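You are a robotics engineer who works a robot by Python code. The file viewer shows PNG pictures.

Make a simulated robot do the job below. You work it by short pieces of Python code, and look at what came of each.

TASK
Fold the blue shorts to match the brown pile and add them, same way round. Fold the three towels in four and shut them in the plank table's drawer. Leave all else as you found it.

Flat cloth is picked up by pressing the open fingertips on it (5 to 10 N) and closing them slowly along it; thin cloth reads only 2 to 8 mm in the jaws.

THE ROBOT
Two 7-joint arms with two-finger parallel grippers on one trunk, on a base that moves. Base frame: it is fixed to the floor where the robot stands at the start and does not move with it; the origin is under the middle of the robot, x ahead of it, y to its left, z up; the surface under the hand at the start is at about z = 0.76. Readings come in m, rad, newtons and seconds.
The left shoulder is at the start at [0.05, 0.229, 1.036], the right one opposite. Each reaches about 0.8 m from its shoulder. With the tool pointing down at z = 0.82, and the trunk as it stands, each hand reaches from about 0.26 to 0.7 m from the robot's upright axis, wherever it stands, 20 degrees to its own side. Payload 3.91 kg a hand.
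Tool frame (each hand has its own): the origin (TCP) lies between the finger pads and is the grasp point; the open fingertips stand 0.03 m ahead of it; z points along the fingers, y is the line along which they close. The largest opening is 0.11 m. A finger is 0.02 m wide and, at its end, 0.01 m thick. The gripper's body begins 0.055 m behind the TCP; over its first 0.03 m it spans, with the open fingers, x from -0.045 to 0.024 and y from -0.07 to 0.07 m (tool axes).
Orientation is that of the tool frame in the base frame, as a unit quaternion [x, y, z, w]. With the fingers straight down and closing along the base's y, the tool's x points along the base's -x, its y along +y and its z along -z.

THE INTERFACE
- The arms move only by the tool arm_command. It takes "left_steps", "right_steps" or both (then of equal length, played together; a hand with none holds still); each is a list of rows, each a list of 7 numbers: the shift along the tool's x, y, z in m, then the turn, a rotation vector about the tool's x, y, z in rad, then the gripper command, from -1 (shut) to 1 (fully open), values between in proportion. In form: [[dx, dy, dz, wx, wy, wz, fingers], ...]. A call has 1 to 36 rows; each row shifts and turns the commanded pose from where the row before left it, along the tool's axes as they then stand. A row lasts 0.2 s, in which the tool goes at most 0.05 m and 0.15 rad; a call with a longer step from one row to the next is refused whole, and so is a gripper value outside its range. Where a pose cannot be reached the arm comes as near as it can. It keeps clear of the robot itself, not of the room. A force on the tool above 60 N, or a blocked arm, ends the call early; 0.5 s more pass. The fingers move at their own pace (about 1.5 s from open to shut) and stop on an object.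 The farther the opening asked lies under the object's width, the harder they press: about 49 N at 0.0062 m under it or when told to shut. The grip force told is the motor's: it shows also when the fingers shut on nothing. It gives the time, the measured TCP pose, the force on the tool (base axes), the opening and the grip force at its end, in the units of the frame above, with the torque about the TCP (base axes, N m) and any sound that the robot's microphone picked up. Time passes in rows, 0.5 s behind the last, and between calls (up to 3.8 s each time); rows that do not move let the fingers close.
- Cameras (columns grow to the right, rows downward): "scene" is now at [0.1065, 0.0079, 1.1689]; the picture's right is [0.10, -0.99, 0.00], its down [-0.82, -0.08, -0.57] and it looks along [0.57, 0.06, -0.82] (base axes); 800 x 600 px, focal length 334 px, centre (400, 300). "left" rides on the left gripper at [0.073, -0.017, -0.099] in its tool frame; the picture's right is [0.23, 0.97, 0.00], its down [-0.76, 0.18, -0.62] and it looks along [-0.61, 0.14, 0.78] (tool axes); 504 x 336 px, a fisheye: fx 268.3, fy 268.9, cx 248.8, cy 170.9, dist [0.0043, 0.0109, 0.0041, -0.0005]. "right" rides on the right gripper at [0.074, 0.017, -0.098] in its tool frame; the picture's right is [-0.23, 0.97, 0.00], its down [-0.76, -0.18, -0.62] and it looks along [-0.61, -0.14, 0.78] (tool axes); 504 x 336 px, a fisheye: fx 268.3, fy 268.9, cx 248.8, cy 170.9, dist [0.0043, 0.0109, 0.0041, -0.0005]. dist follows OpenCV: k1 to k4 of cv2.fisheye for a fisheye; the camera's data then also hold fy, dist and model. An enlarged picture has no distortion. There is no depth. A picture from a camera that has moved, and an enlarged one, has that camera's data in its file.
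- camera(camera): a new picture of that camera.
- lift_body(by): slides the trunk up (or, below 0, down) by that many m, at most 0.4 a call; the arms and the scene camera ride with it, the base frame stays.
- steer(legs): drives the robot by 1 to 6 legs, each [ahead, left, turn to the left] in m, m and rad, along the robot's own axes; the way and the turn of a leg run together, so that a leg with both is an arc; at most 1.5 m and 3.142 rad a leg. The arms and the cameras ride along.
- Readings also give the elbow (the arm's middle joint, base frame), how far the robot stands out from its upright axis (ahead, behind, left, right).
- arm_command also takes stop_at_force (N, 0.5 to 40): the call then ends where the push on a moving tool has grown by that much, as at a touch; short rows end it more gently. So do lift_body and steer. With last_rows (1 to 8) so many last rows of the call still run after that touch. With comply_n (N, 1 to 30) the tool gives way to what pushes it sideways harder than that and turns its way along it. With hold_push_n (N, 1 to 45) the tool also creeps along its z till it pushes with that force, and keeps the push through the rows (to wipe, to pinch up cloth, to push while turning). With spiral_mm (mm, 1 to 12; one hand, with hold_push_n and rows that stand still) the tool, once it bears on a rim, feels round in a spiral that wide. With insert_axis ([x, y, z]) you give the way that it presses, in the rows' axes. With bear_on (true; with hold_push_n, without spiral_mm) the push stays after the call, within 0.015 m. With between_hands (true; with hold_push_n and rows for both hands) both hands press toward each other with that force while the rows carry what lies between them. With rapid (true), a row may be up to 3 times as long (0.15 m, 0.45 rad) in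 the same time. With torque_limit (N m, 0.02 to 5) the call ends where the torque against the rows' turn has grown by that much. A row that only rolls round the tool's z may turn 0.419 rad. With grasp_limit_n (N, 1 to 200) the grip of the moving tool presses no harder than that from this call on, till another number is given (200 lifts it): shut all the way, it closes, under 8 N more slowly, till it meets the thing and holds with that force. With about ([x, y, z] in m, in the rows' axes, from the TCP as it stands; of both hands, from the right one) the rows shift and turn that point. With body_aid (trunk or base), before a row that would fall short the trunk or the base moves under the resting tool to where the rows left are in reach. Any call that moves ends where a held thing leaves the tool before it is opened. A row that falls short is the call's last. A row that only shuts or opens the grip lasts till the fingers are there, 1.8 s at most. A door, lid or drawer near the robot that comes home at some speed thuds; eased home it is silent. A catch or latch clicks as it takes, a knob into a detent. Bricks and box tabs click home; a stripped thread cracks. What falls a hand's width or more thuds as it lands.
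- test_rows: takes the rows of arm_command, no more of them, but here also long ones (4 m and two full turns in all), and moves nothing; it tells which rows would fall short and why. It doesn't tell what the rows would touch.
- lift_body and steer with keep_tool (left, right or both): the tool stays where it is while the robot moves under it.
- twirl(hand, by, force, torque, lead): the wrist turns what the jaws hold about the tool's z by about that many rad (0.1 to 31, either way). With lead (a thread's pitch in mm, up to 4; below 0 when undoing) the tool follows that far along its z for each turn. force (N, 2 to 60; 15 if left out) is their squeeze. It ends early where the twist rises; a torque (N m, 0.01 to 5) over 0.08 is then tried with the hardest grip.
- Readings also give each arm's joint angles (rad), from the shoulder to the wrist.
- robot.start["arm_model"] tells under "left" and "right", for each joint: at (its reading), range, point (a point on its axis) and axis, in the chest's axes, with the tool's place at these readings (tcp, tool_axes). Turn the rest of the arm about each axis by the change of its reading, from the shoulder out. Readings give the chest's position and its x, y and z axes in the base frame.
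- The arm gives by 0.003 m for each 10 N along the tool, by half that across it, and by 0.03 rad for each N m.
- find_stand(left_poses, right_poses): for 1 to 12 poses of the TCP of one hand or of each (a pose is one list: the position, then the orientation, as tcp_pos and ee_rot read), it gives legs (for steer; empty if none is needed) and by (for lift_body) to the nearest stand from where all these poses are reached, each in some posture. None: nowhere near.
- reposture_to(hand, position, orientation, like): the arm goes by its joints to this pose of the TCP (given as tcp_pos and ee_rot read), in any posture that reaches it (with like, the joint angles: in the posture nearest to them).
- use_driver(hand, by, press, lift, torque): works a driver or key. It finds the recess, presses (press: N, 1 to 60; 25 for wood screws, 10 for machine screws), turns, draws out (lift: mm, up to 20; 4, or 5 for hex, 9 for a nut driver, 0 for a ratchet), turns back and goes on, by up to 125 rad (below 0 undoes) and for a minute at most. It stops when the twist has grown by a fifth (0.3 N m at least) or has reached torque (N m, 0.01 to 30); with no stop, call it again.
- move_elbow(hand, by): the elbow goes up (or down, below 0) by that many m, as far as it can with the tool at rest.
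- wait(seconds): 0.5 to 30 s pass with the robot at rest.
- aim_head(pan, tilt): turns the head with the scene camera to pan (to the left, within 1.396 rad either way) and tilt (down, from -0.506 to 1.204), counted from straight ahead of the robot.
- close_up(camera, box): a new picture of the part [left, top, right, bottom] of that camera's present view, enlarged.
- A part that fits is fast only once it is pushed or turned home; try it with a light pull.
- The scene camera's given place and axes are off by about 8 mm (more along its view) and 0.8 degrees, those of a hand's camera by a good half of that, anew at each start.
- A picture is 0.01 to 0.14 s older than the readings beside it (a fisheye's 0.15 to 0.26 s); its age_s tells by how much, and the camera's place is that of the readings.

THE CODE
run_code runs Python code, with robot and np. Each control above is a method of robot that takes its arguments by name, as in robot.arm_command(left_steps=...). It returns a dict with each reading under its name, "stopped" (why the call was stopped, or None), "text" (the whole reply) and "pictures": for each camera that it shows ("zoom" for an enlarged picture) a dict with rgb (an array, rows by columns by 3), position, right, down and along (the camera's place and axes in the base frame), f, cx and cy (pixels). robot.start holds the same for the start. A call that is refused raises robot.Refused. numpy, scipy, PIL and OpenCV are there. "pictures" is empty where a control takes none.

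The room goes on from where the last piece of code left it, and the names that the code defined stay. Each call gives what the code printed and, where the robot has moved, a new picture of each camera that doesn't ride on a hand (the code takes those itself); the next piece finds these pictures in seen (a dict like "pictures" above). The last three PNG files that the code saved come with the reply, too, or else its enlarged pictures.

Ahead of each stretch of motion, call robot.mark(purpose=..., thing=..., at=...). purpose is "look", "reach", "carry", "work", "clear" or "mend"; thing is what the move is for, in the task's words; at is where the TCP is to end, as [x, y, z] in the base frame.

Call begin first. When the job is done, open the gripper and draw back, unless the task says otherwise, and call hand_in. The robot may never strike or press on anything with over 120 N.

Request:
begin()

```text
The code runs in /workdir/runs/start0.
time: 0.0
left_tcp_pos: [0.5411, 0.2054, 0.8757]
left_ee_rot: [-0.002, 1.0, 0.001, -0.001]
left_wrist_force: [0.0, 0.0, 0.0]
left_ft_torque: [0.0, 0.0, 0.0]
left_width: 0.11
left_gripper_force: 0.1
left_joint angles: [1.543, 0.632, -1.431, 1.398, 1.525, -1.691, 0.764]
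left_elbow: [0.3122, 0.396, 1.0311]
right_tcp_pos: [0.5001, -0.1938, 0.9133]
right_ee_rot: [-0.001, 1.0, 0.004, 0.002]
right_wrist_force: [0.0, 0.0, 0.0]
right_ft_torque: [0.0, 0.0, 0.0]
right_width: 0.11
right_gripper_force: 0.0
right_joint angles: [1.642, 0.702, -1.463, 1.59, -1.51, 1.716, -2.248]
right_elbow: [0.2989, -0.4139, 1.056]
trunk travel left (down, up): [-0.256, 0.247]
robot x, y, heading: [0.0016, 0.004, 0.002]
stands out: [0.59, 0.3, 0.46, 0.48]
chest position: [-0.0002, 0.0001, 1.0363]
chest axes: [[1.0, 0.0, 0.0], [0.0, 1.0, 0.0], [0.0, 0.0, 1.0]]
head pan, tilt: [0.101, 0.967]
at 0 s; pictures: scene
```

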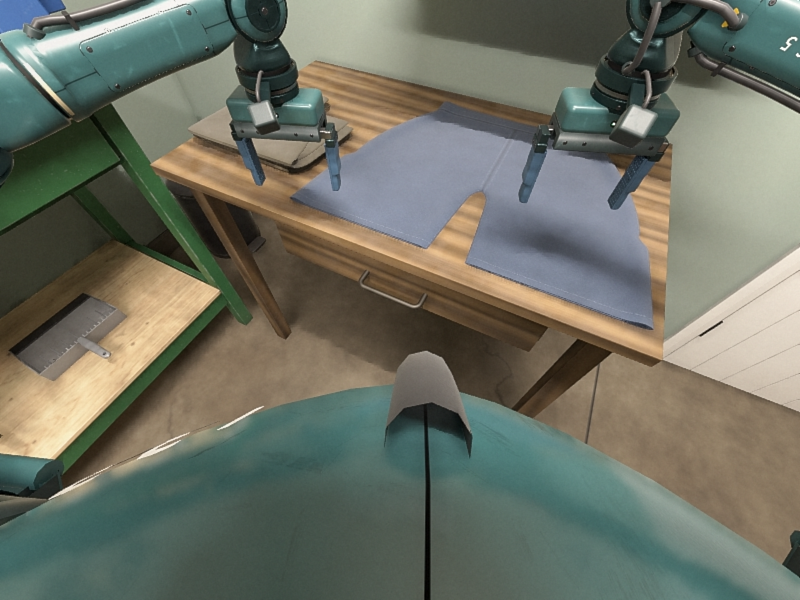

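```python
import json, os
s=robot.start
for k,v in s.items():
    if k not in ('pictures','text'): print(k, v)
for k,v in s['pictures'].items():
    print(k,{a:b for a,b in v.items() if a!='rgb'})
print([m for m in dir(robot) if not m.startswith('_')])
from PIL import Image
r=robot.close_up(camera='scene',box=[150,40,450,265])
Image.fromarray(r['pictures']['zoom']['rgb']).save('a.png')
print(r['text'])
l=robot.camera(camera='left'); Image.fromarray(l['pictures']['left']['rgb']).save('l.png')
print({a:b for a,b in l['pictures']['left'].items() if a!='rgb'})
l=robot.camera(camera='right'); Image.fromarray(l['pictures']['right']['rgb']).save('r.png')
```

```text
stopped None
time 0.0
left_tcp_pos [0.5411, 0.2054, 0.8757]
left_ee_rot [-0.002, 1.0, 0.001, -0.001]
left_wrist_force [0.0, 0.0, 0.0]
left_ft_torque [0.0, 0.0, 0.0]
left_width 0.11
left_gripper_force 0.1
left_joint angles [1.543, 0.632, -1.431, 1.398, 1.525, -1.691, 0.764]
left_elbow [0.3122, 0.396, 1.0311]
right_tcp_pos [0.5001, -0.1938, 0.9133]
right_ee_rot [-0.001, 1.0, 0.004, 0.002]
right_wrist_force [0.0, 0.0, 0.0]
right_ft_torque [0.0, 0.0, 0.0]
right_width 0.11
right_gripper_force 0.0
right_joint angles [1.642, 0.702, -1.463, 1.59, -1.51, 1.716, -2.248]
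right_elbow [0.2989, -0.4139, 1.056]
trunk travel left (down, up) [-0.256, 0.247]
robot x, y, heading [0.0016, 0.004, 0.002]
stands out [0.59, 0.3, 0.46, 0.48]
chest position [-0.0002, 0.0001, 1.0363]
chest axes [[1.0, 0.0, 0.0], [0.0, 1.0, 0.0], [0.0, 0.0, 1.0]]
head pan, tilt [0.101, 0.967]
arm_model {'left': {'at': [1.54235, 0.63216, -1.43082, 1.39801, 1.52559, -1.69053, 0.76498], 'range': [[-1.15192, 2.96706], [-0.40143, 2.56563], [-2.56563, 2.56563], [0.03491, 2.51327], [-2.86234, 2.86234], [-2.00713, 2.00713], [-3.00197, 3.00197]], 'point': [[0.05, 0.1646, 0.0], [0.05, 0.229, 0.0], [0.125, 0.284, -0.0021], [0.3118, 0.3962, -0.0047], [0.3946, 0.3448, 0.0057], [0.5413, 0.205, 0.0296], [0.5412, 0.2051, -0.0254]], 'axis': [[0.0, -1.0, 0.0], [0.0285, 0.0, 0.9996], [-0.8064, -0.5909, 0.023], [0.0542, -0.1126, -0.9922], [-0.7188, 0.6853, -0.117], [-0.69, -0.7238, -0.0011], [0.001, -0.0025, 1.0]], 'slides': [False, False, False, False, False, False, False], 'tcp': [0.5411, 0.2055, -0.1604], 'tool_axes': [[-1.0, -0.0035, 0.001], [-0.0035, 1.0, 0.0025], [-0.001, 0.0025, -1.0]]}, 'right': {'at': [1.64288, 0.70215, -1.46293, 1.5893, -1.50901, 1.71479, -2.24851], 'range': [[-1.15192, 2.96706], [-0.40143, 2.56563], [-2.56563, 2.56563], [0.03491, 2.51327], [-2.86234, 2.86234], [-2.00713, 2.00713], [-3.00197, 3.00197]], 'point': [[0.05, -0.1646, 0.0], [0.05, -0.229, 0.0], [0.1208, -0.2891, 0.0051], [0.2987, -0.414, 0.0201], [0.3736, -0.3527, 0.0359], [0.4997, -0.1954, 0.067], [0.4999, -0.1949, 0.012]], 'axis': [[0.0, -1.0, 0.0], [0.0719, 0.0, -0.9974], [0.7615, -0.6458, 0.0549], [-0.1409, -0.0822, 0.9866], [0.6185, 0.7709, 0.1525], [-0.7803, 0.6254, 0.0033], [0.0031, 0.0092, -1.0]], 'slides': [False, False, False, False, False, False, False], 'tcp': [0.5003, -0.1937, -0.123], 'tool_axes':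 [[-1.0, -0.0021, -0.0031], [-0.0022, 1.0, 0.0092], [0.0031, 0.0092, -1.0]]}}
scene {'position': array([0.1065, 0.0079, 1.1689]), 'right': array([ 0.1011, -0.9949,  0.    ]), 'down': array([-0.8185, -0.0832, -0.5684]), 'along': array([ 0.5655,  0.0575, -0.8228]), 'f': 333.7, 'cx': 400.0, 'cy': 300.0, 'age_s': 0.038}
right {'position': array([ 0.4259, -0.1773,  1.0107]), 'right': array([0.2242, 0.9745, 0.0099]), 'down': array([ 0.7608, -0.1814,  0.6232]), 'along': array([ 0.6091, -0.1321, -0.782 ]), 'f': 268.3, 'cx': 248.8, 'cy': 170.9, 'fy': 268.9, 'dist': array([ 0.0043,  0.0109,  0.0041, -0.0005]), 'model': 'fisheye', 'age_s': 0.219}
left {'position': array([0.4676, 0.1875, 0.9748]), 'right': array([-0.2316,  0.9728,  0.0031]), 'down': array([0.762 , 0.1794, 0.6223]), 'along': array([ 0.6048,  0.1466, -0.7828]), 'f': 268.3, 'cx': 248.8, 'cy': 170.9, 'fy': 268.9, 'dist': array([ 0.0043,  0.0109,  0.0041, -0.0005]), 'model': 'fisheye', 'age_s': 0.228}
['Refused', 'start']
2.67 times; it has an f, cx and cy of its own
{'position': array([0.4676, 0.1875, 0.9748]), 'right': array([-0.2316,  0.9728,  0.0031]), 'down': array([0.762 , 0.1794, 0.6223]), 'along': array([ 0.6048,  0.1466, -0.7828]), 'f': 268.3, 'cx': 248.8, 'cy': 170.9, 'fy': 268.9, 'dist': array([ 0.0043,  0.0109,  0.0041, -0.0005]), 'model': 'fisheye', 'age_s': 0.228}
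at 0 s; pictures: a.png, l.png, r.png
```

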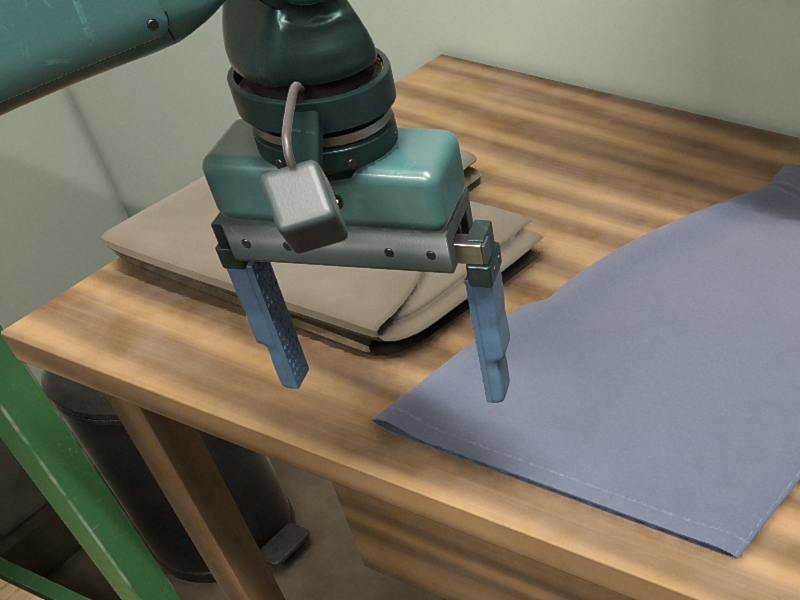

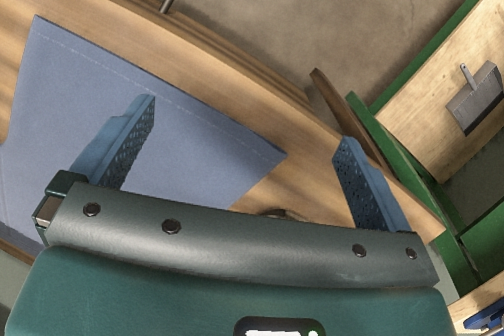

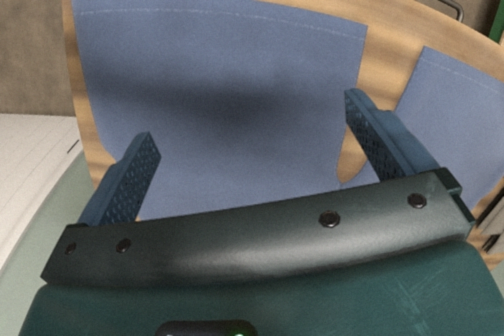

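```python
import numpy as np, cv2
from PIL import Image
from scipy.spatial.transform import Rotation as R
def save(p,n): Image.fromarray(p['rgb']).save(n)
def cam(c,n=None):
    p=robot.camera(camera=c)['pictures'][c]
    if n: save(p,n)
    return p
def zoom(c,box,n=None):
    p=robot.close_up(camera=c,box=box)['pictures']['zoom']
    if n: save(p,n)
    return p
def ray(p,u,v):
    f=p['f']; fy=p.get('fy',f)
    x=(u-p['cx'])/f; y=(v-p['cy'])/fy
    if p.get('model')=='fisheye':
        pt=cv2.fisheye.undistortPoints(np.array([[[x,y]]],float),np.eye(3),np.array(p['dist'],float))[0,0]; x,y=pt
    d=np.array(p['right'])*x+np.array(p['down'])*y+np.array(p['along'])
    return np.array(p['position']),d/np.linalg.norm(d)
def px(p,u,v,z=0.76):
    o,d=ray(p,u,v); return o+d*(z-o[2])/d[2]
def proj(p,P):
    P=np.atleast_2d(P)-np.array(p['position'])
    c=np.stack([P@np.array(p['right']),P@np.array(p['down']),P@np.array(p['along'])],1)
    x=c[:,0]/c[:,2]; y=c[:,1]/c[:,2]
    if p.get('model')=='fisheye':
        r=np.hypot(c[:,0],c[:,1]); th=np.arctan2(r,c[:,2]); k=p['dist']
        td=th*(1+k[0]*th**2+k[1]*th**4+k[2]*th**6+k[3]*th**8)
        x=td*c[:,0]/np.maximum(r,1e-9); y=td*c[:,1]/np.maximum(r,1e-9)
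    else:
        x=np.where(c[:,2]>0,x,-1e4)
    return np.stack([p['cx']+p['f']*x,p['cy']+p.get('fy',p['f'])*y],1)
def tri(obs):
    A=np.zeros((3,3));b=np.zeros(3)
    for p,u,v in obs:
        o,d=ray(p,u,v); M=np.eye(3)-np.outer(d,d); A+=M; b+=M@o
    X=np.linalg.solve(A,b)
    return X,[round(float(np.linalg.norm(np.cross(X-ray(p,u,v)[0],ray(p,u,v)[1]))),4) for p,u,v in obs]
S0=cam('scene'); L0=cam('left'); R0=cam('right')
np.set_printoptions(precision=4,suppress=True)
for n,(u,v) in dict(FL=(151,164),FR=(662,361),BL=(316,61),BR=(673,146)).items(): print(n,px(S0,u,v))
robot.mark(purpose='look',thing='three towels',at=[0.5411,0.2054,0.8757])
r=robot.aim_head(pan=1.2,tilt=0.55); print(r['text'])
S1=cam('scene','a.png')
r=robot.aim_head(pan=-1.2,tilt=0.55)
S2=cam('scene','b.png')
```

```text
FL [0.6762 0.5846 0.76  ]
FR [ 0.325  -0.3181  0.76  ]
BL [1.2143 0.3694 0.76  ]
BR [ 0.855  -0.5159  0.76  ]
time: 1.7
left_tcp_pos: [0.5411, 0.2054, 0.8757]
left_ee_rot: [-0.002, 1.0, 0.001, -0.001]
left_wrist_force: [0.1, -0.2, 0.0]
left_ft_torque: [0.03, 0.01, 0.0]
left_width: 0.11
left_gripper_force: 0.1
left_joint angles: [1.543, 0.632, -1.431, 1.398, 1.525, -1.691, 0.764]
left_elbow: [0.3122, 0.396, 1.0311]
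right_tcp_pos: [0.5001, -0.1938, 0.9133]
right_ee_rot: [-0.001, 1.0, 0.004, 0.002]
right_wrist_force: [-0.1, 0.0, 0.0]
right_ft_torque: [0.0, -0.02, 0.0]
right_width: 0.11
right_gripper_force: 0.1
right_joint angles: [1.642, 0.702, -1.463, 1.59, -1.51, 1.716, -2.248]
right_elbow: [0.2989, -0.4139, 1.056]
trunk travel left (down, up): [-0.256, 0.247]
robot x, y, heading: [0.0016, 0.004, 0.002]
stands out: [0.59, 0.3, 0.46, 0.48]
chest position: [-0.0002, 0.0001, 1.0363]
chest axes: [[1.0, 0.0, 0.0], [0.0, 1.0, 0.0], [0.0, 0.0, 1.0]]
head pan, tilt: [1.201, 0.552]
at 4 s; pictures: scene, a.png, b.png
```

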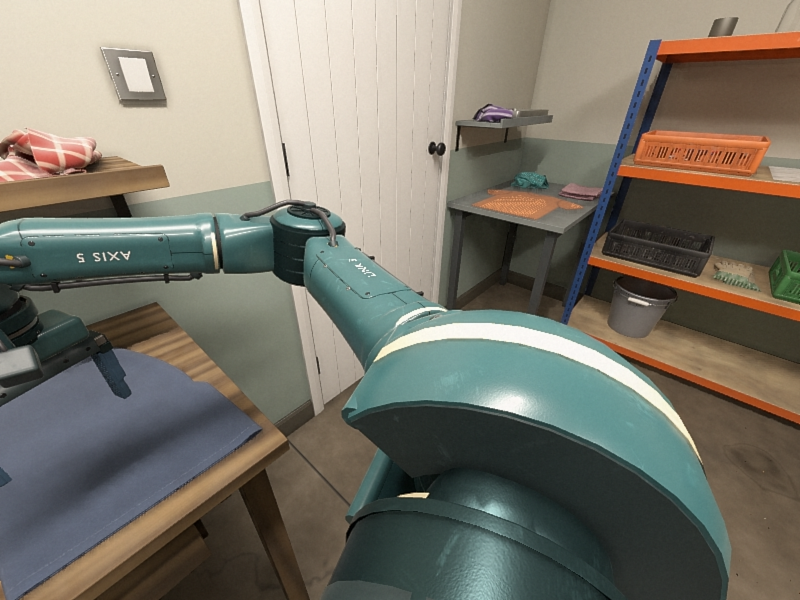

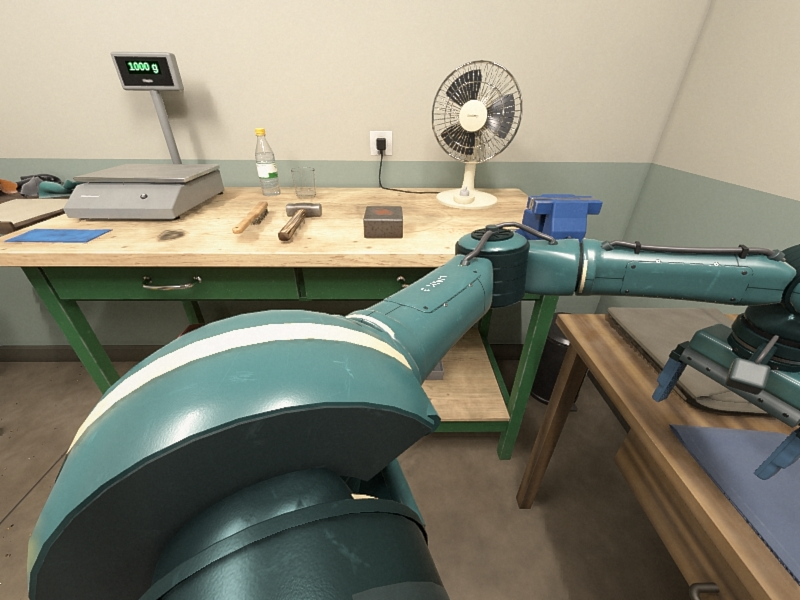

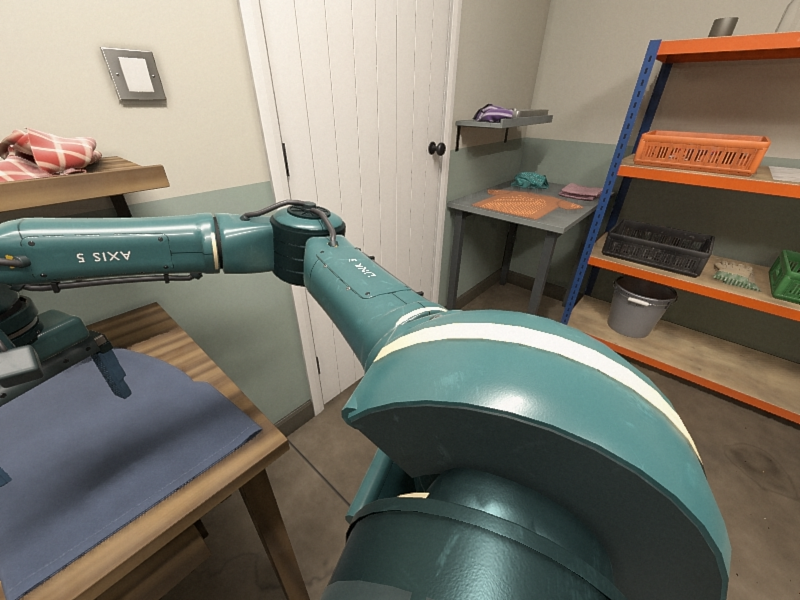

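```python
zoom('scene',[440,90,640,240],'a.png')
zoom('scene',[0,100,200,250],'b.png')
r=robot.aim_head(pan=-0.3,tilt=0.35)
S3=cam('scene','c.png')
```

```text
at 6 s; pictures: scene, a.png, b.png, c.png
```

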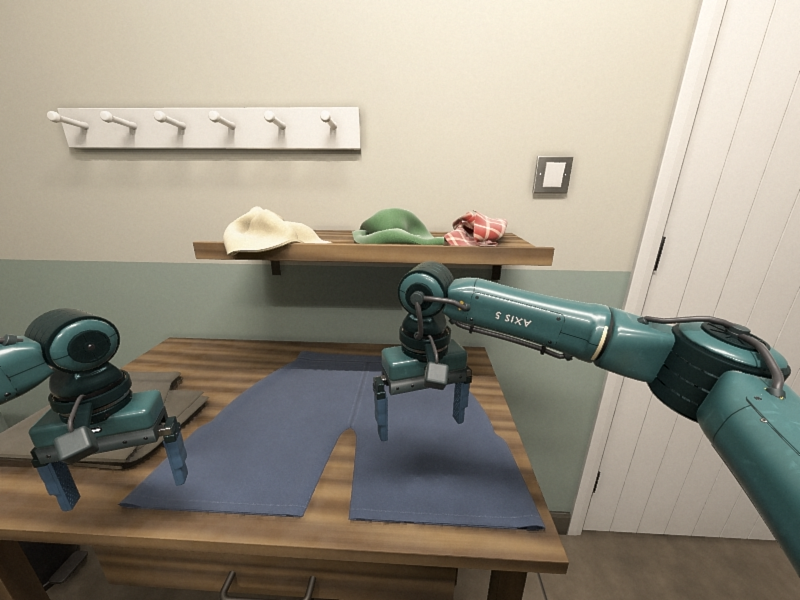

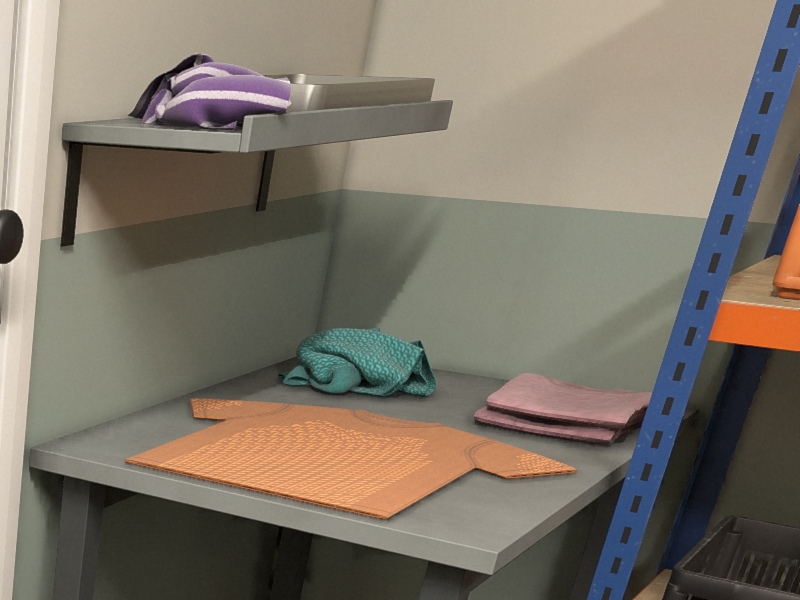

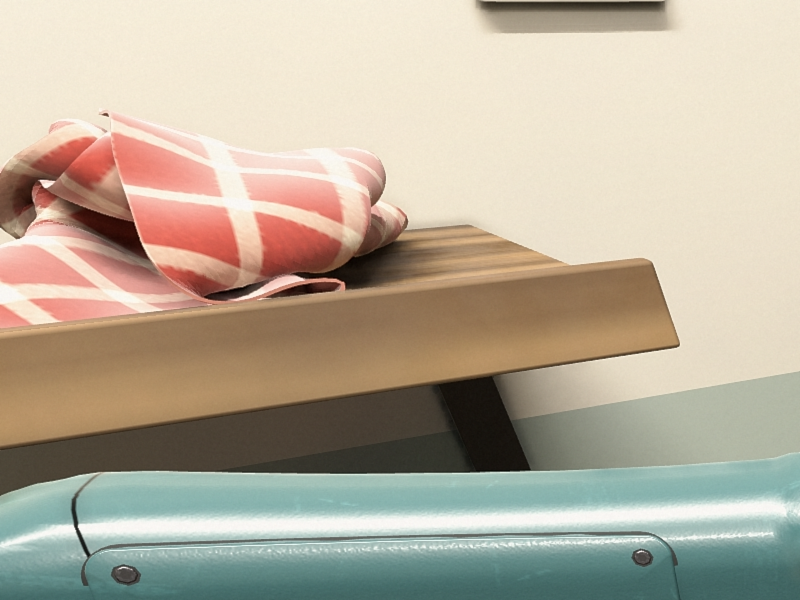

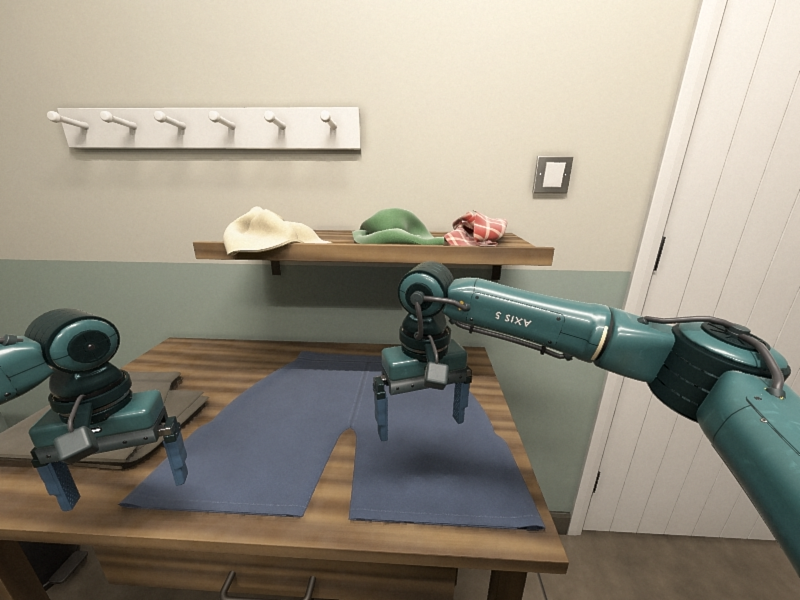

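```python
zoom('scene',[210,170,350,275],'a.png')
zoom('scene',[340,165,520,300],'b.png')
zoom('scene',[0,330,240,510],'c.png')
for n,(u,v) in dict(FR=(567,563),BL=(170,338),BR=(486,348)).items(): print(n,px(S3,u,v))
print({a:b for a,b in S3.items() if a!='rgb'})
```

```text
FR [ 0.3383 -0.321   0.76  ]
BL [1.2272 0.3753 0.76  ]
BR [ 0.8804 -0.5261  0.76  ]
{'position': array([ 0.1276, -0.0304,  1.2263]), 'right': array([-0.2958, -0.9553,  0.    ]), 'down': array([-0.3287,  0.1018, -0.939 ]), 'along': array([ 0.8969, -0.2777, -0.344 ]), 'f': 333.7, 'cx': 400.0, 'cy': 300.0, 'age_s': 0.044}
at 6 s; pictures: a.png, b.png, c.png
```

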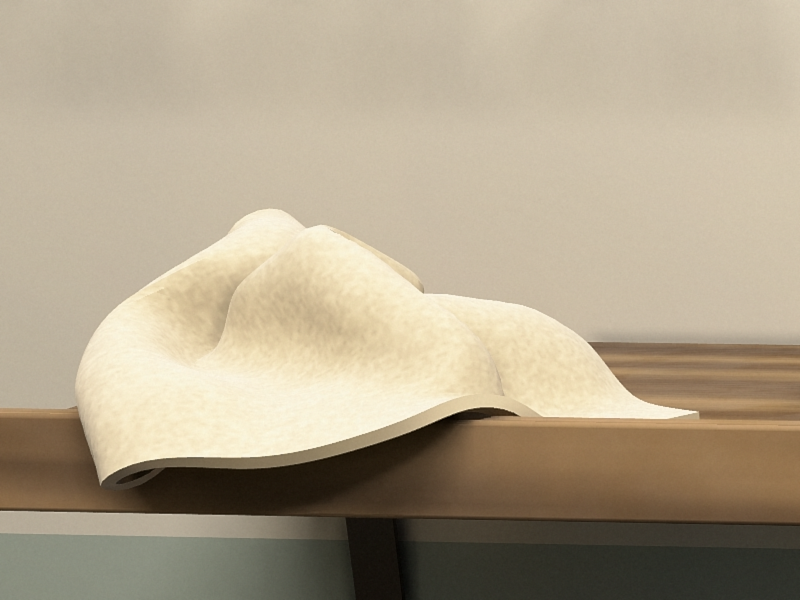

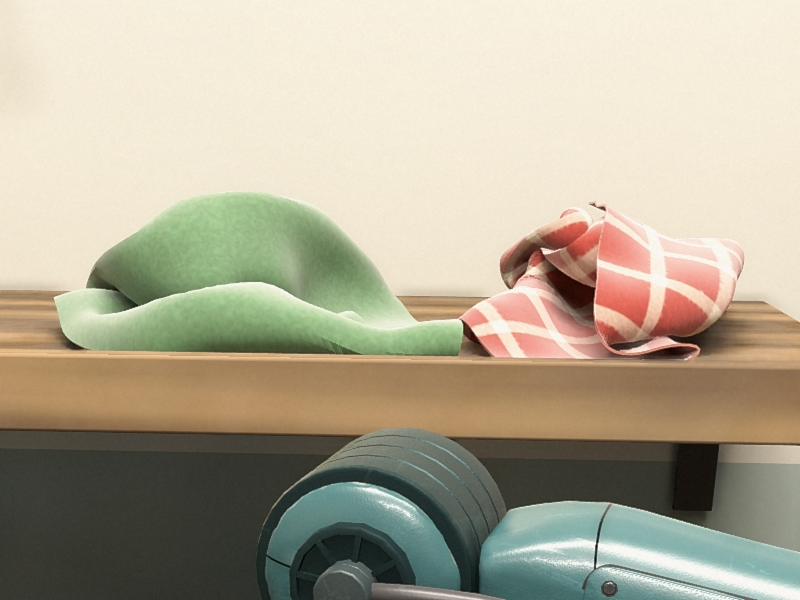

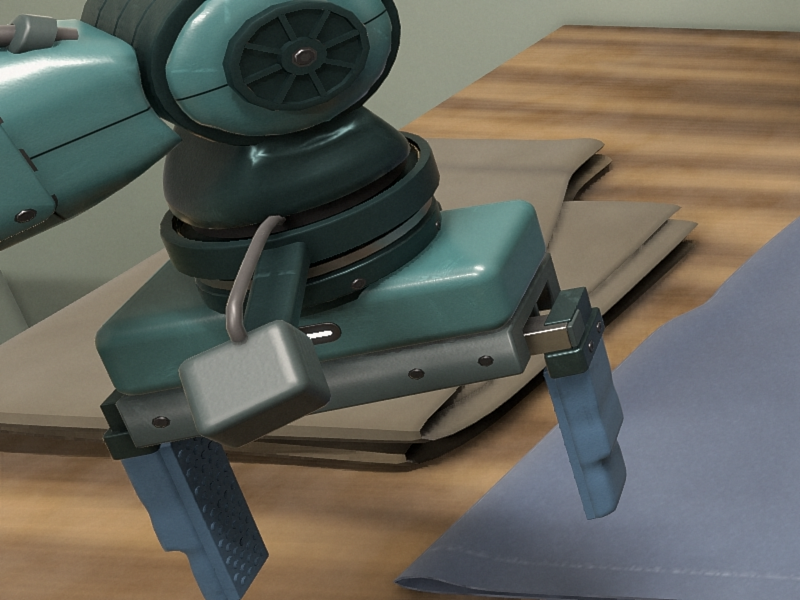

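```python
FL=np.array([0.678,0.585]);FR=np.array([0.330,-0.319])
ev=(FL-FR)/np.linalg.norm(FL-FR); eu=np.array([ev[1],-ev[0]])
TH=np.arctan2(eu[1],eu[0]); print(TH)
RT=R.from_euler('z',TH)
OT=np.array([FR[0],FR[1],0])
def T2B(p): return RT.apply(np.array(p,float))+OT
def B2T(p): return RT.inv().apply(np.array(p,float)-OT)
def pt(p,u,v,z=0.76): return B2T(px(p,u,v,z))
print('robot',B2T([0,0,0]))
print('bench leg',pt(S1,505,458,0),pt(S0,247,324,0))
print('table legs',pt(S1,524,507,0),pt(S0,285,338,0))
for z in (0.85,0.9,0.95): print('bench edge',z,pt(S1,400,254,z),pt(S1,0,254,z))
for n,(u,v) in dict(hemLo=(291,198),hemLi=(428,248),hemRi=(466,263),hemRo=(653,328),crotch=(482,190),waistL=(446,102)).items(): print(n,pt(S0,u,v))
for n,(u,v) in dict(hemLo=(120,504),hemLi=(304,516),hemRi=(350,519),hemRo=(544,528),crotch=(350,429),waistL=(302,352)).items(): print(n,pt(S3,u,v))
for n,o in dict(handleL=[(S0,361,284),(S3,222,597)],shelfR=[(S2,169,186),(S3,552,265)],shelfRt=[(S2,163,165),(S3,554,248)],drawerBL=[(S0,284,251),(S3,108,584)]).items():
    X,e=tri(o);print(n,B2T(X),e)
def topview(p,z=0.76,u0=-0.1,u1=0.65,v0=-0.05,v1=1.05,s=1000,grid=True,n=None):
    H=int((u1-u0)*s);W=int((v1-v0)*s)
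    vv,uu=np.meshgrid(v1-np.arange(W)/s,u1-np.arange(H)/s)
    P=T2B(np.stack([uu.ravel(),vv.ravel(),np.full(uu.size,z)],1))
    q=proj(p,P).astype(np.float32)
    im=cv2.remap(p['rgb'],q[:,0].reshape(H,W),q[:,1].reshape(H,W),cv2.INTER_CUBIC)
    if grid:
        ov=im.copy(); st=0.05 if s>1300 else 0.1
        for u in np.arange(np.ceil(u0/st)*st,u1,st):
            y=int(round((u1-u)*s)); cv2.line(ov,(0,y),(W,y),(255,255,0),1); cv2.putText(im,'%.2f'%u,(2,y-2),0,0.45,(255,255,255),1); cv2.putText(ov,'%.2f'%u,(2,y-2),0,0.45,(255,255,255),1)
        for v in np.arange(np.ceil(v0/st)*st,v1,st):
            x=int(round((v1-v)*s)); cv2.line(ov,(x,0),(x,H),(255,255,0),1); cv2.putText(im,'%.2f'%v,(x+2,12),0,0.45,(255,255,255),1); cv2.putText(ov,'%.2f'%v,(x+2,12),0,0.45,(255,255,255),1)
        im=cv2.addWeighted(im,0.7,ov,0.3,0)
    if n: Image.fromarray(im).save(n)
    return im
topview(S0,n='a.png');
```

```text
-0.36747030579293066
robot [-0.4226  0.1791  0.    ]
bench leg [0.0163 1.0737 0.    ] [0.0085 1.0898 0.    ]
table legs [0.0324 0.892  0.    ] [0.0267 0.9122 0.    ]
bench edge 0.85 [-0.3931  1.0991  0.85  ] [-1.4447  1.1016  0.85  ]
bench edge 0.9 [-0.3934  0.9853  0.9   ] [-1.2973  0.9874  0.9   ]
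bench edge 0.95 [-0.3937  0.8714  0.95  ] [-1.1499  0.8732  0.95  ]
hemLo [0.0418 0.6417 0.76  ]
hemLi [0.0412 0.3584 0.76  ]
hemRi [0.0388 0.2902 0.76  ]
hemRo [0.0441 0.013  0.76  ]
crotch [0.2274 0.3278 0.76  ]
waistL [0.5202 0.5232 0.76  ]
hemLo [0.048  0.6467 0.76  ]
hemLi [0.048  0.3608 0.76  ]
hemRi [0.048  0.2925 0.76  ]
hemRo [0.0534 0.0153 0.76  ]
crotch [0.2311 0.3309 0.76  ]
waistL [0.5287 0.5318 0.76  ]
handleL [0.0121 0.4886 0.621 ] [0.0026, 0.0026]
shelfR [ 0.3234 -0.043   1.078 ] [0.0025, 0.0025]
shelfRt [ 0.3428 -0.0494  1.1063] [0.0032, 0.0032]
drawerBL [0.0383 0.7169 0.5805] [0.0021, 0.0021]
at 6 s; pictures: a.png
```

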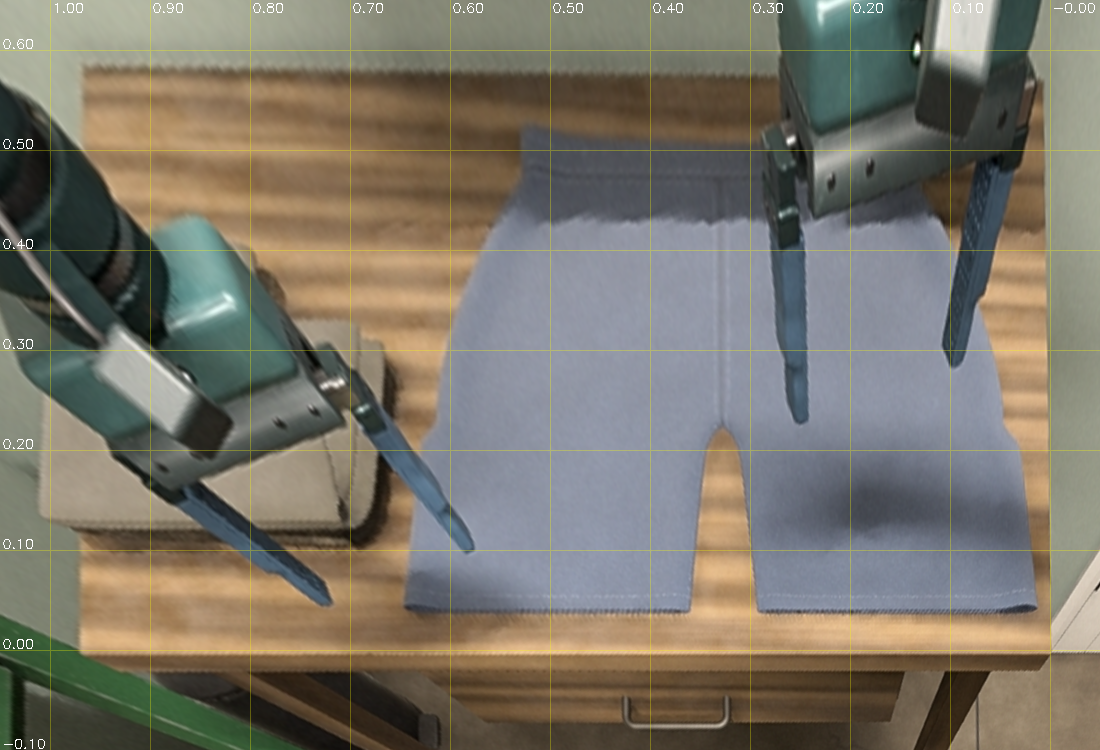

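```python
ST={}
def upd(r):
    ST.update({k:v for k,v in r.items() if k not in('pictures','text')}); return r
upd(robot.start)
def brief(r=None):
    if r is not None: upd(r)
    s=ST
    x,y,h=s['robot x, y, heading']
    print('t',s['time'],'stopped',s['stopped'],'base',B2T([x,y,0])[:2],round(h-TH,3),'chest z',s['chest position'][2],'out',s['stands out'])
    for hnd in('left','right'):
        Rm=(RT.inv()*R.from_quat(s[hnd+'_ee_rot'])).as_matrix()
        print(' ',hnd,B2T(s[hnd+'_tcp_pos']),'z',Rm[:,2].round(2),'y',Rm[:,1].round(2),'w',s[hnd+'_width'],'g',s[hnd+'_gripper_force'],'F',RT.inv().apply(s[hnd+'_wrist_force']).round(1),'elb',B2T(s[hnd+'_elbow']).round(2))
def leg_to(u,v,dh=0.0):
    x,y,h=ST['robot x, y, heading']
    P=T2B([u,v,0]); d=R.from_euler('z',-h).apply(P-np.array([x,y,0]))[:2]; th=(TH+dh-h+np.pi)%(2*np.pi)-np.pi
    if abs(th)>1e-4:
        V=np.array([[np.sin(th),-(1-np.cos(th))],[1-np.cos(th),np.sin(th)]])/th
        d=np.linalg.solve(V,d)
    return [float(d[0]),float(d[1]),float(th)]
def mark(purpose,thing,at): robot.mark(purpose=purpose,thing=thing,at=[float(a) for a in T2B(at)])
mark('look','brown pile and blue shorts',[0.2,0.65,1.08])
brief(robot.lift_body(by=0.2))
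lg=leg_to(-0.35,0.45);print(lg)
brief(robot.steer(legs=[lg]))
brief(robot.aim_head(pan=0.15,tilt=0.85))
S4=cam('scene')
topview(S4,n='a.png');
```

```text
t 9.6 stopped None base [-0.4225  0.1835] 0.369 chest z 1.2357 out [0.59, 0.3, 0.46, 0.48]
  left [0.0089 0.5656 1.0746] z [-0.  0. -1.] y [-0.36  0.93  0.  ] w 0.11 g 0.0 F [ 0.1 -0.2  0.2] elb [-0.27  0.66  1.23]
  right [0.1142 0.1781 1.1124] z [-0.    0.01 -1.  ] y [-0.36  0.93  0.01] w 0.11 g 0.1 F [ 0.1 -0.4 -0.5] elb [ 0.01 -0.1   1.26]
[0.12092848021431671, 0.25010818468192964, -0.3694703057929307]
t 12.4 stopped None base [-0.345   0.4347] -0.006 chest z 1.2359 out [0.59, 0.3, 0.46, 0.48]
  left [0.1951 0.6398 1.0757] z [-0.  0. -1.] y [0. 1. 0.] w 0.11 g 0.0 F [ 0.   0.  -0.2] elb [-0.03  0.83  1.23]
  right [0.1525 0.2407 1.1134] z [ 0.    0.01 -1.  ] y [0.   1.   0.01] w 0.11 g 0.0 F [-0.3 -0.1  0.1] elb [-0.05  0.02  1.26]
t 13.7 stopped None base [-0.3448  0.4351] -0.006 chest z 1.2358 out [0.59, 0.3, 0.46, 0.48]
  left [0.1954 0.6407 1.0753] z [-0.  0. -1.] y [0. 1. 0.] w 0.11 g 0.1 F [0. 0. 0.] elb [-0.03  0.83  1.23]
  right [0.1528 0.2413 1.1134] z [ 0.    0.01 -1.  ] y [0.   1.   0.01] w 0.11 g 0.0 F [-0.7 -0.4 -0.3] elb [-0.05  0.02  1.26]
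at 14 s; pictures: scene, a.png
```

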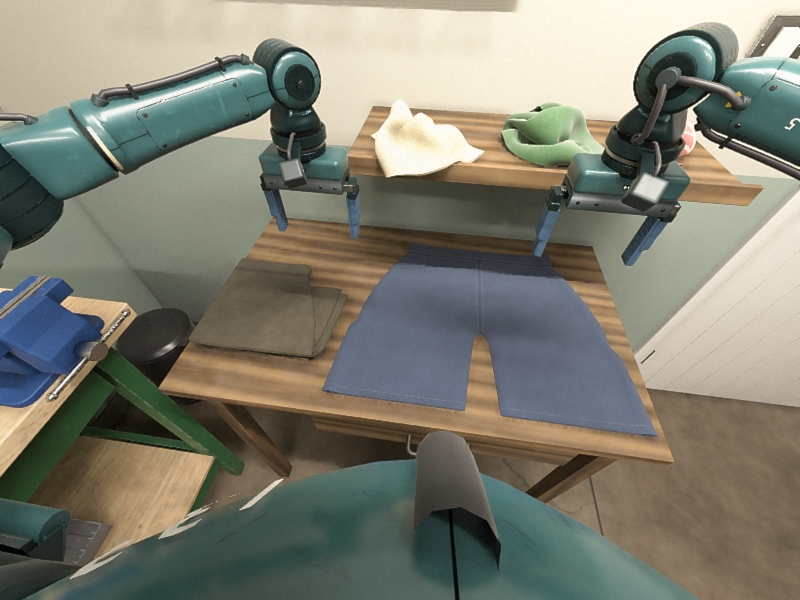

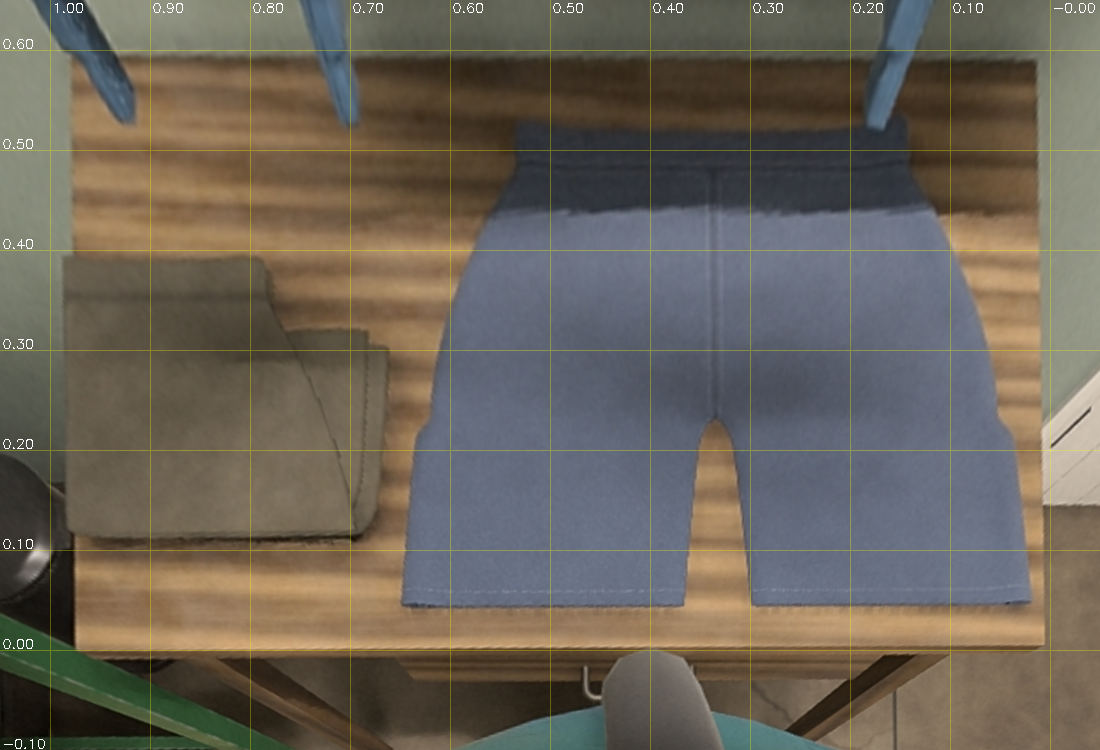

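```python
Z1=zoom('scene',[180,240,360,375],'a.png')
Z2=zoom('scene',[350,80,510,200],'b.png')
Z3=zoom('scene',[480,70,660,205],'c.png')
```

```text
at 14 s; pictures: a.png, b.png, c.png
```

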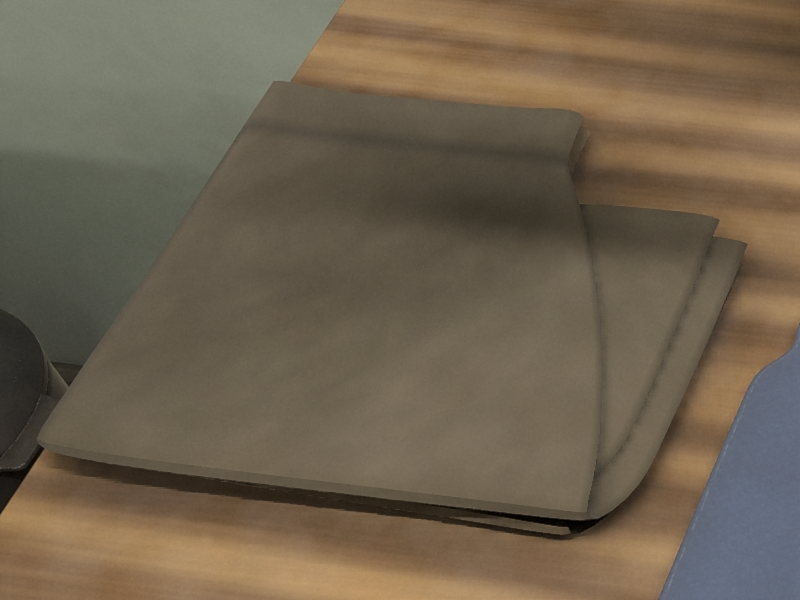

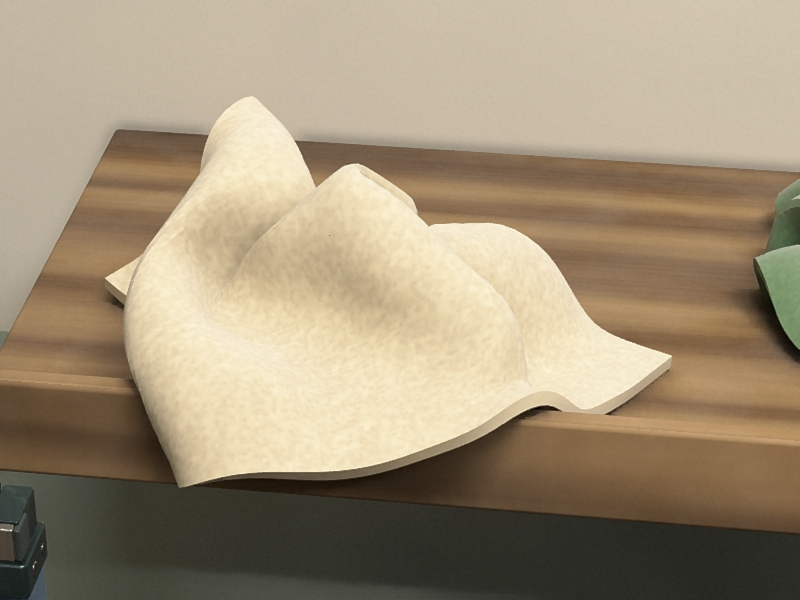

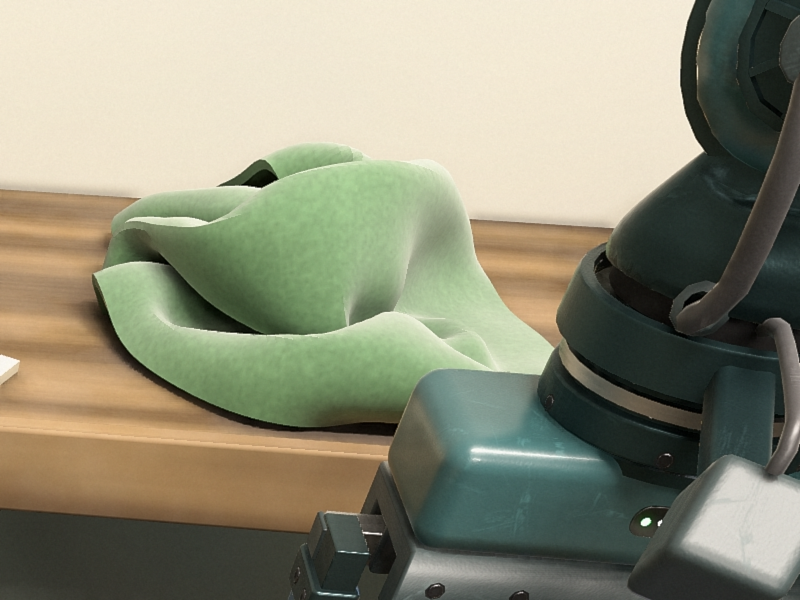

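```python
def zoomcam(p,box):
    q={k:v for k,v in p.items() if k!='rgb'}; s=800/(box[2]-box[0])
    q['f']=p['f']*s; q['cx']=(p['cx']-box[0])*s; q['cy']=(p['cy']-box[1])*s; return q
print({a:b for a,b in Z1.items() if a!='rgb'})
Z0=zoomcam(S0,[150,40,450,265]); Z3a=zoomcam(S3,[0,330,240,510])
for n,o in dict(frontleft=[(Z1,38,440),(Z0,102,237)],frontright=[(Z1,588,513),(Z0,379,333),(Z3a,420,432)],hem1=[(Z1,719,219),(Z0,531,220),(Z3a,681,206)],hem2=[(Z1,747,243),(Z0,542,237),(Z3a,697,223)],waistR=[(Z1,584,113),(Z0,476,156),(Z3a,604,143)],
   tabFL=[(S4,159,388),(S0,151,164)],tabFR=[(S4,673,461),(S0,662,361),(S3,567,563)],tabBL=[(S4,273,218),(S0,316,61),(S3,170,338)],tabBR=[(S4,593,247),(S3,486,348)],
   shelfRtop=[(S4,762,186),(S3,554,248),(S2,163,165)],shelfRbot=[(S4,749,206),(S3,552,265),(S2,169,186)],shelfLtop=[(S4,348,155),(S3,193,242)],shelfLbot=[(S4,350,174),(S3,196,259)],
   hemLo=[(S4,323,390),(S0,291,198),(S3,120,504)],hemRo=[(S4,657,436),(S0,653,328),(S3,544,528)],crotch=[(S4,481,335),(S0,482,190),(S3,350,429)],waistL=[(S4,411,244),(S0,446,102),(S3,302,352)]).items():
    X,e=tri(o);print(n,B2T(X),e)
zoom('scene',[180,300,340,420],'a.png')
zoom('scene',[300,360,420,450],'b.png')
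zoom('scene',[370,160,610,340],'c.png')
```

```text
{'position': array([0.2739, 0.1843, 1.3781]), 'right': array([-0.2185, -0.9758,  0.    ]), 'down': array([-0.733 ,  0.1641, -0.6601]), 'along': array([ 0.6442, -0.1442, -0.7512]), 'f': 1483.3, 'cx': 977.8, 'cy': 266.7, 'age_s': 0.026}
frontleft [0.1065 0.9594 0.7838] [0.0001, 0.0001]
frontright [0.1094 0.6853 0.7789] [0.0006, 0.0018, 0.0023]
hem1 [0.3067 0.6758 0.7738] [0.0005, 0.0021, 0.0025]
hem2 [0.2942 0.6573 0.77  ] [0.0005, 0.0025, 0.0028]
waistR [0.3742 0.7764 0.7772] [0.0008, 0.0016, 0.0016]
tabFL [0.0028 0.9764 0.7551] [0.0005, 0.0005]
tabFR [ 0.0161 -0.0097  0.7387] [0.0018, 0.0052, 0.0058]
tabBL [0.6028 0.9834 0.7493] [0.0027, 0.0026, 0.0026]
tabBR [0.5997 0.0031 0.7516] [0.0024, 0.0024]
shelfRtop [ 0.3236 -0.0424  1.1076] [0.0044, 0.0015, 0.0056]
shelfRbot [ 0.3115 -0.0383  1.0787] [0.0041, 0.0007, 0.0047]
shelfLtop [0.2972 0.6178 1.1169] [0.0029, 0.0029]
shelfLbot [0.294  0.6171 1.0854] [0.0025, 0.0025]
hemLo [0.0474 0.6473 0.7567] [0.0005, 0.0021, 0.0026]
hemRo [0.0527 0.0123 0.7535] [0.0028, 0.0037, 0.0046]
crotch [0.2316 0.3307 0.757 ] [0.0024, 0.0021, 0.0021]
waistL [0.526  0.5287 0.7586] [0.0017, 0.0037, 0.0035]
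at 14 s; pictures: a.png, b.png, c.png
```

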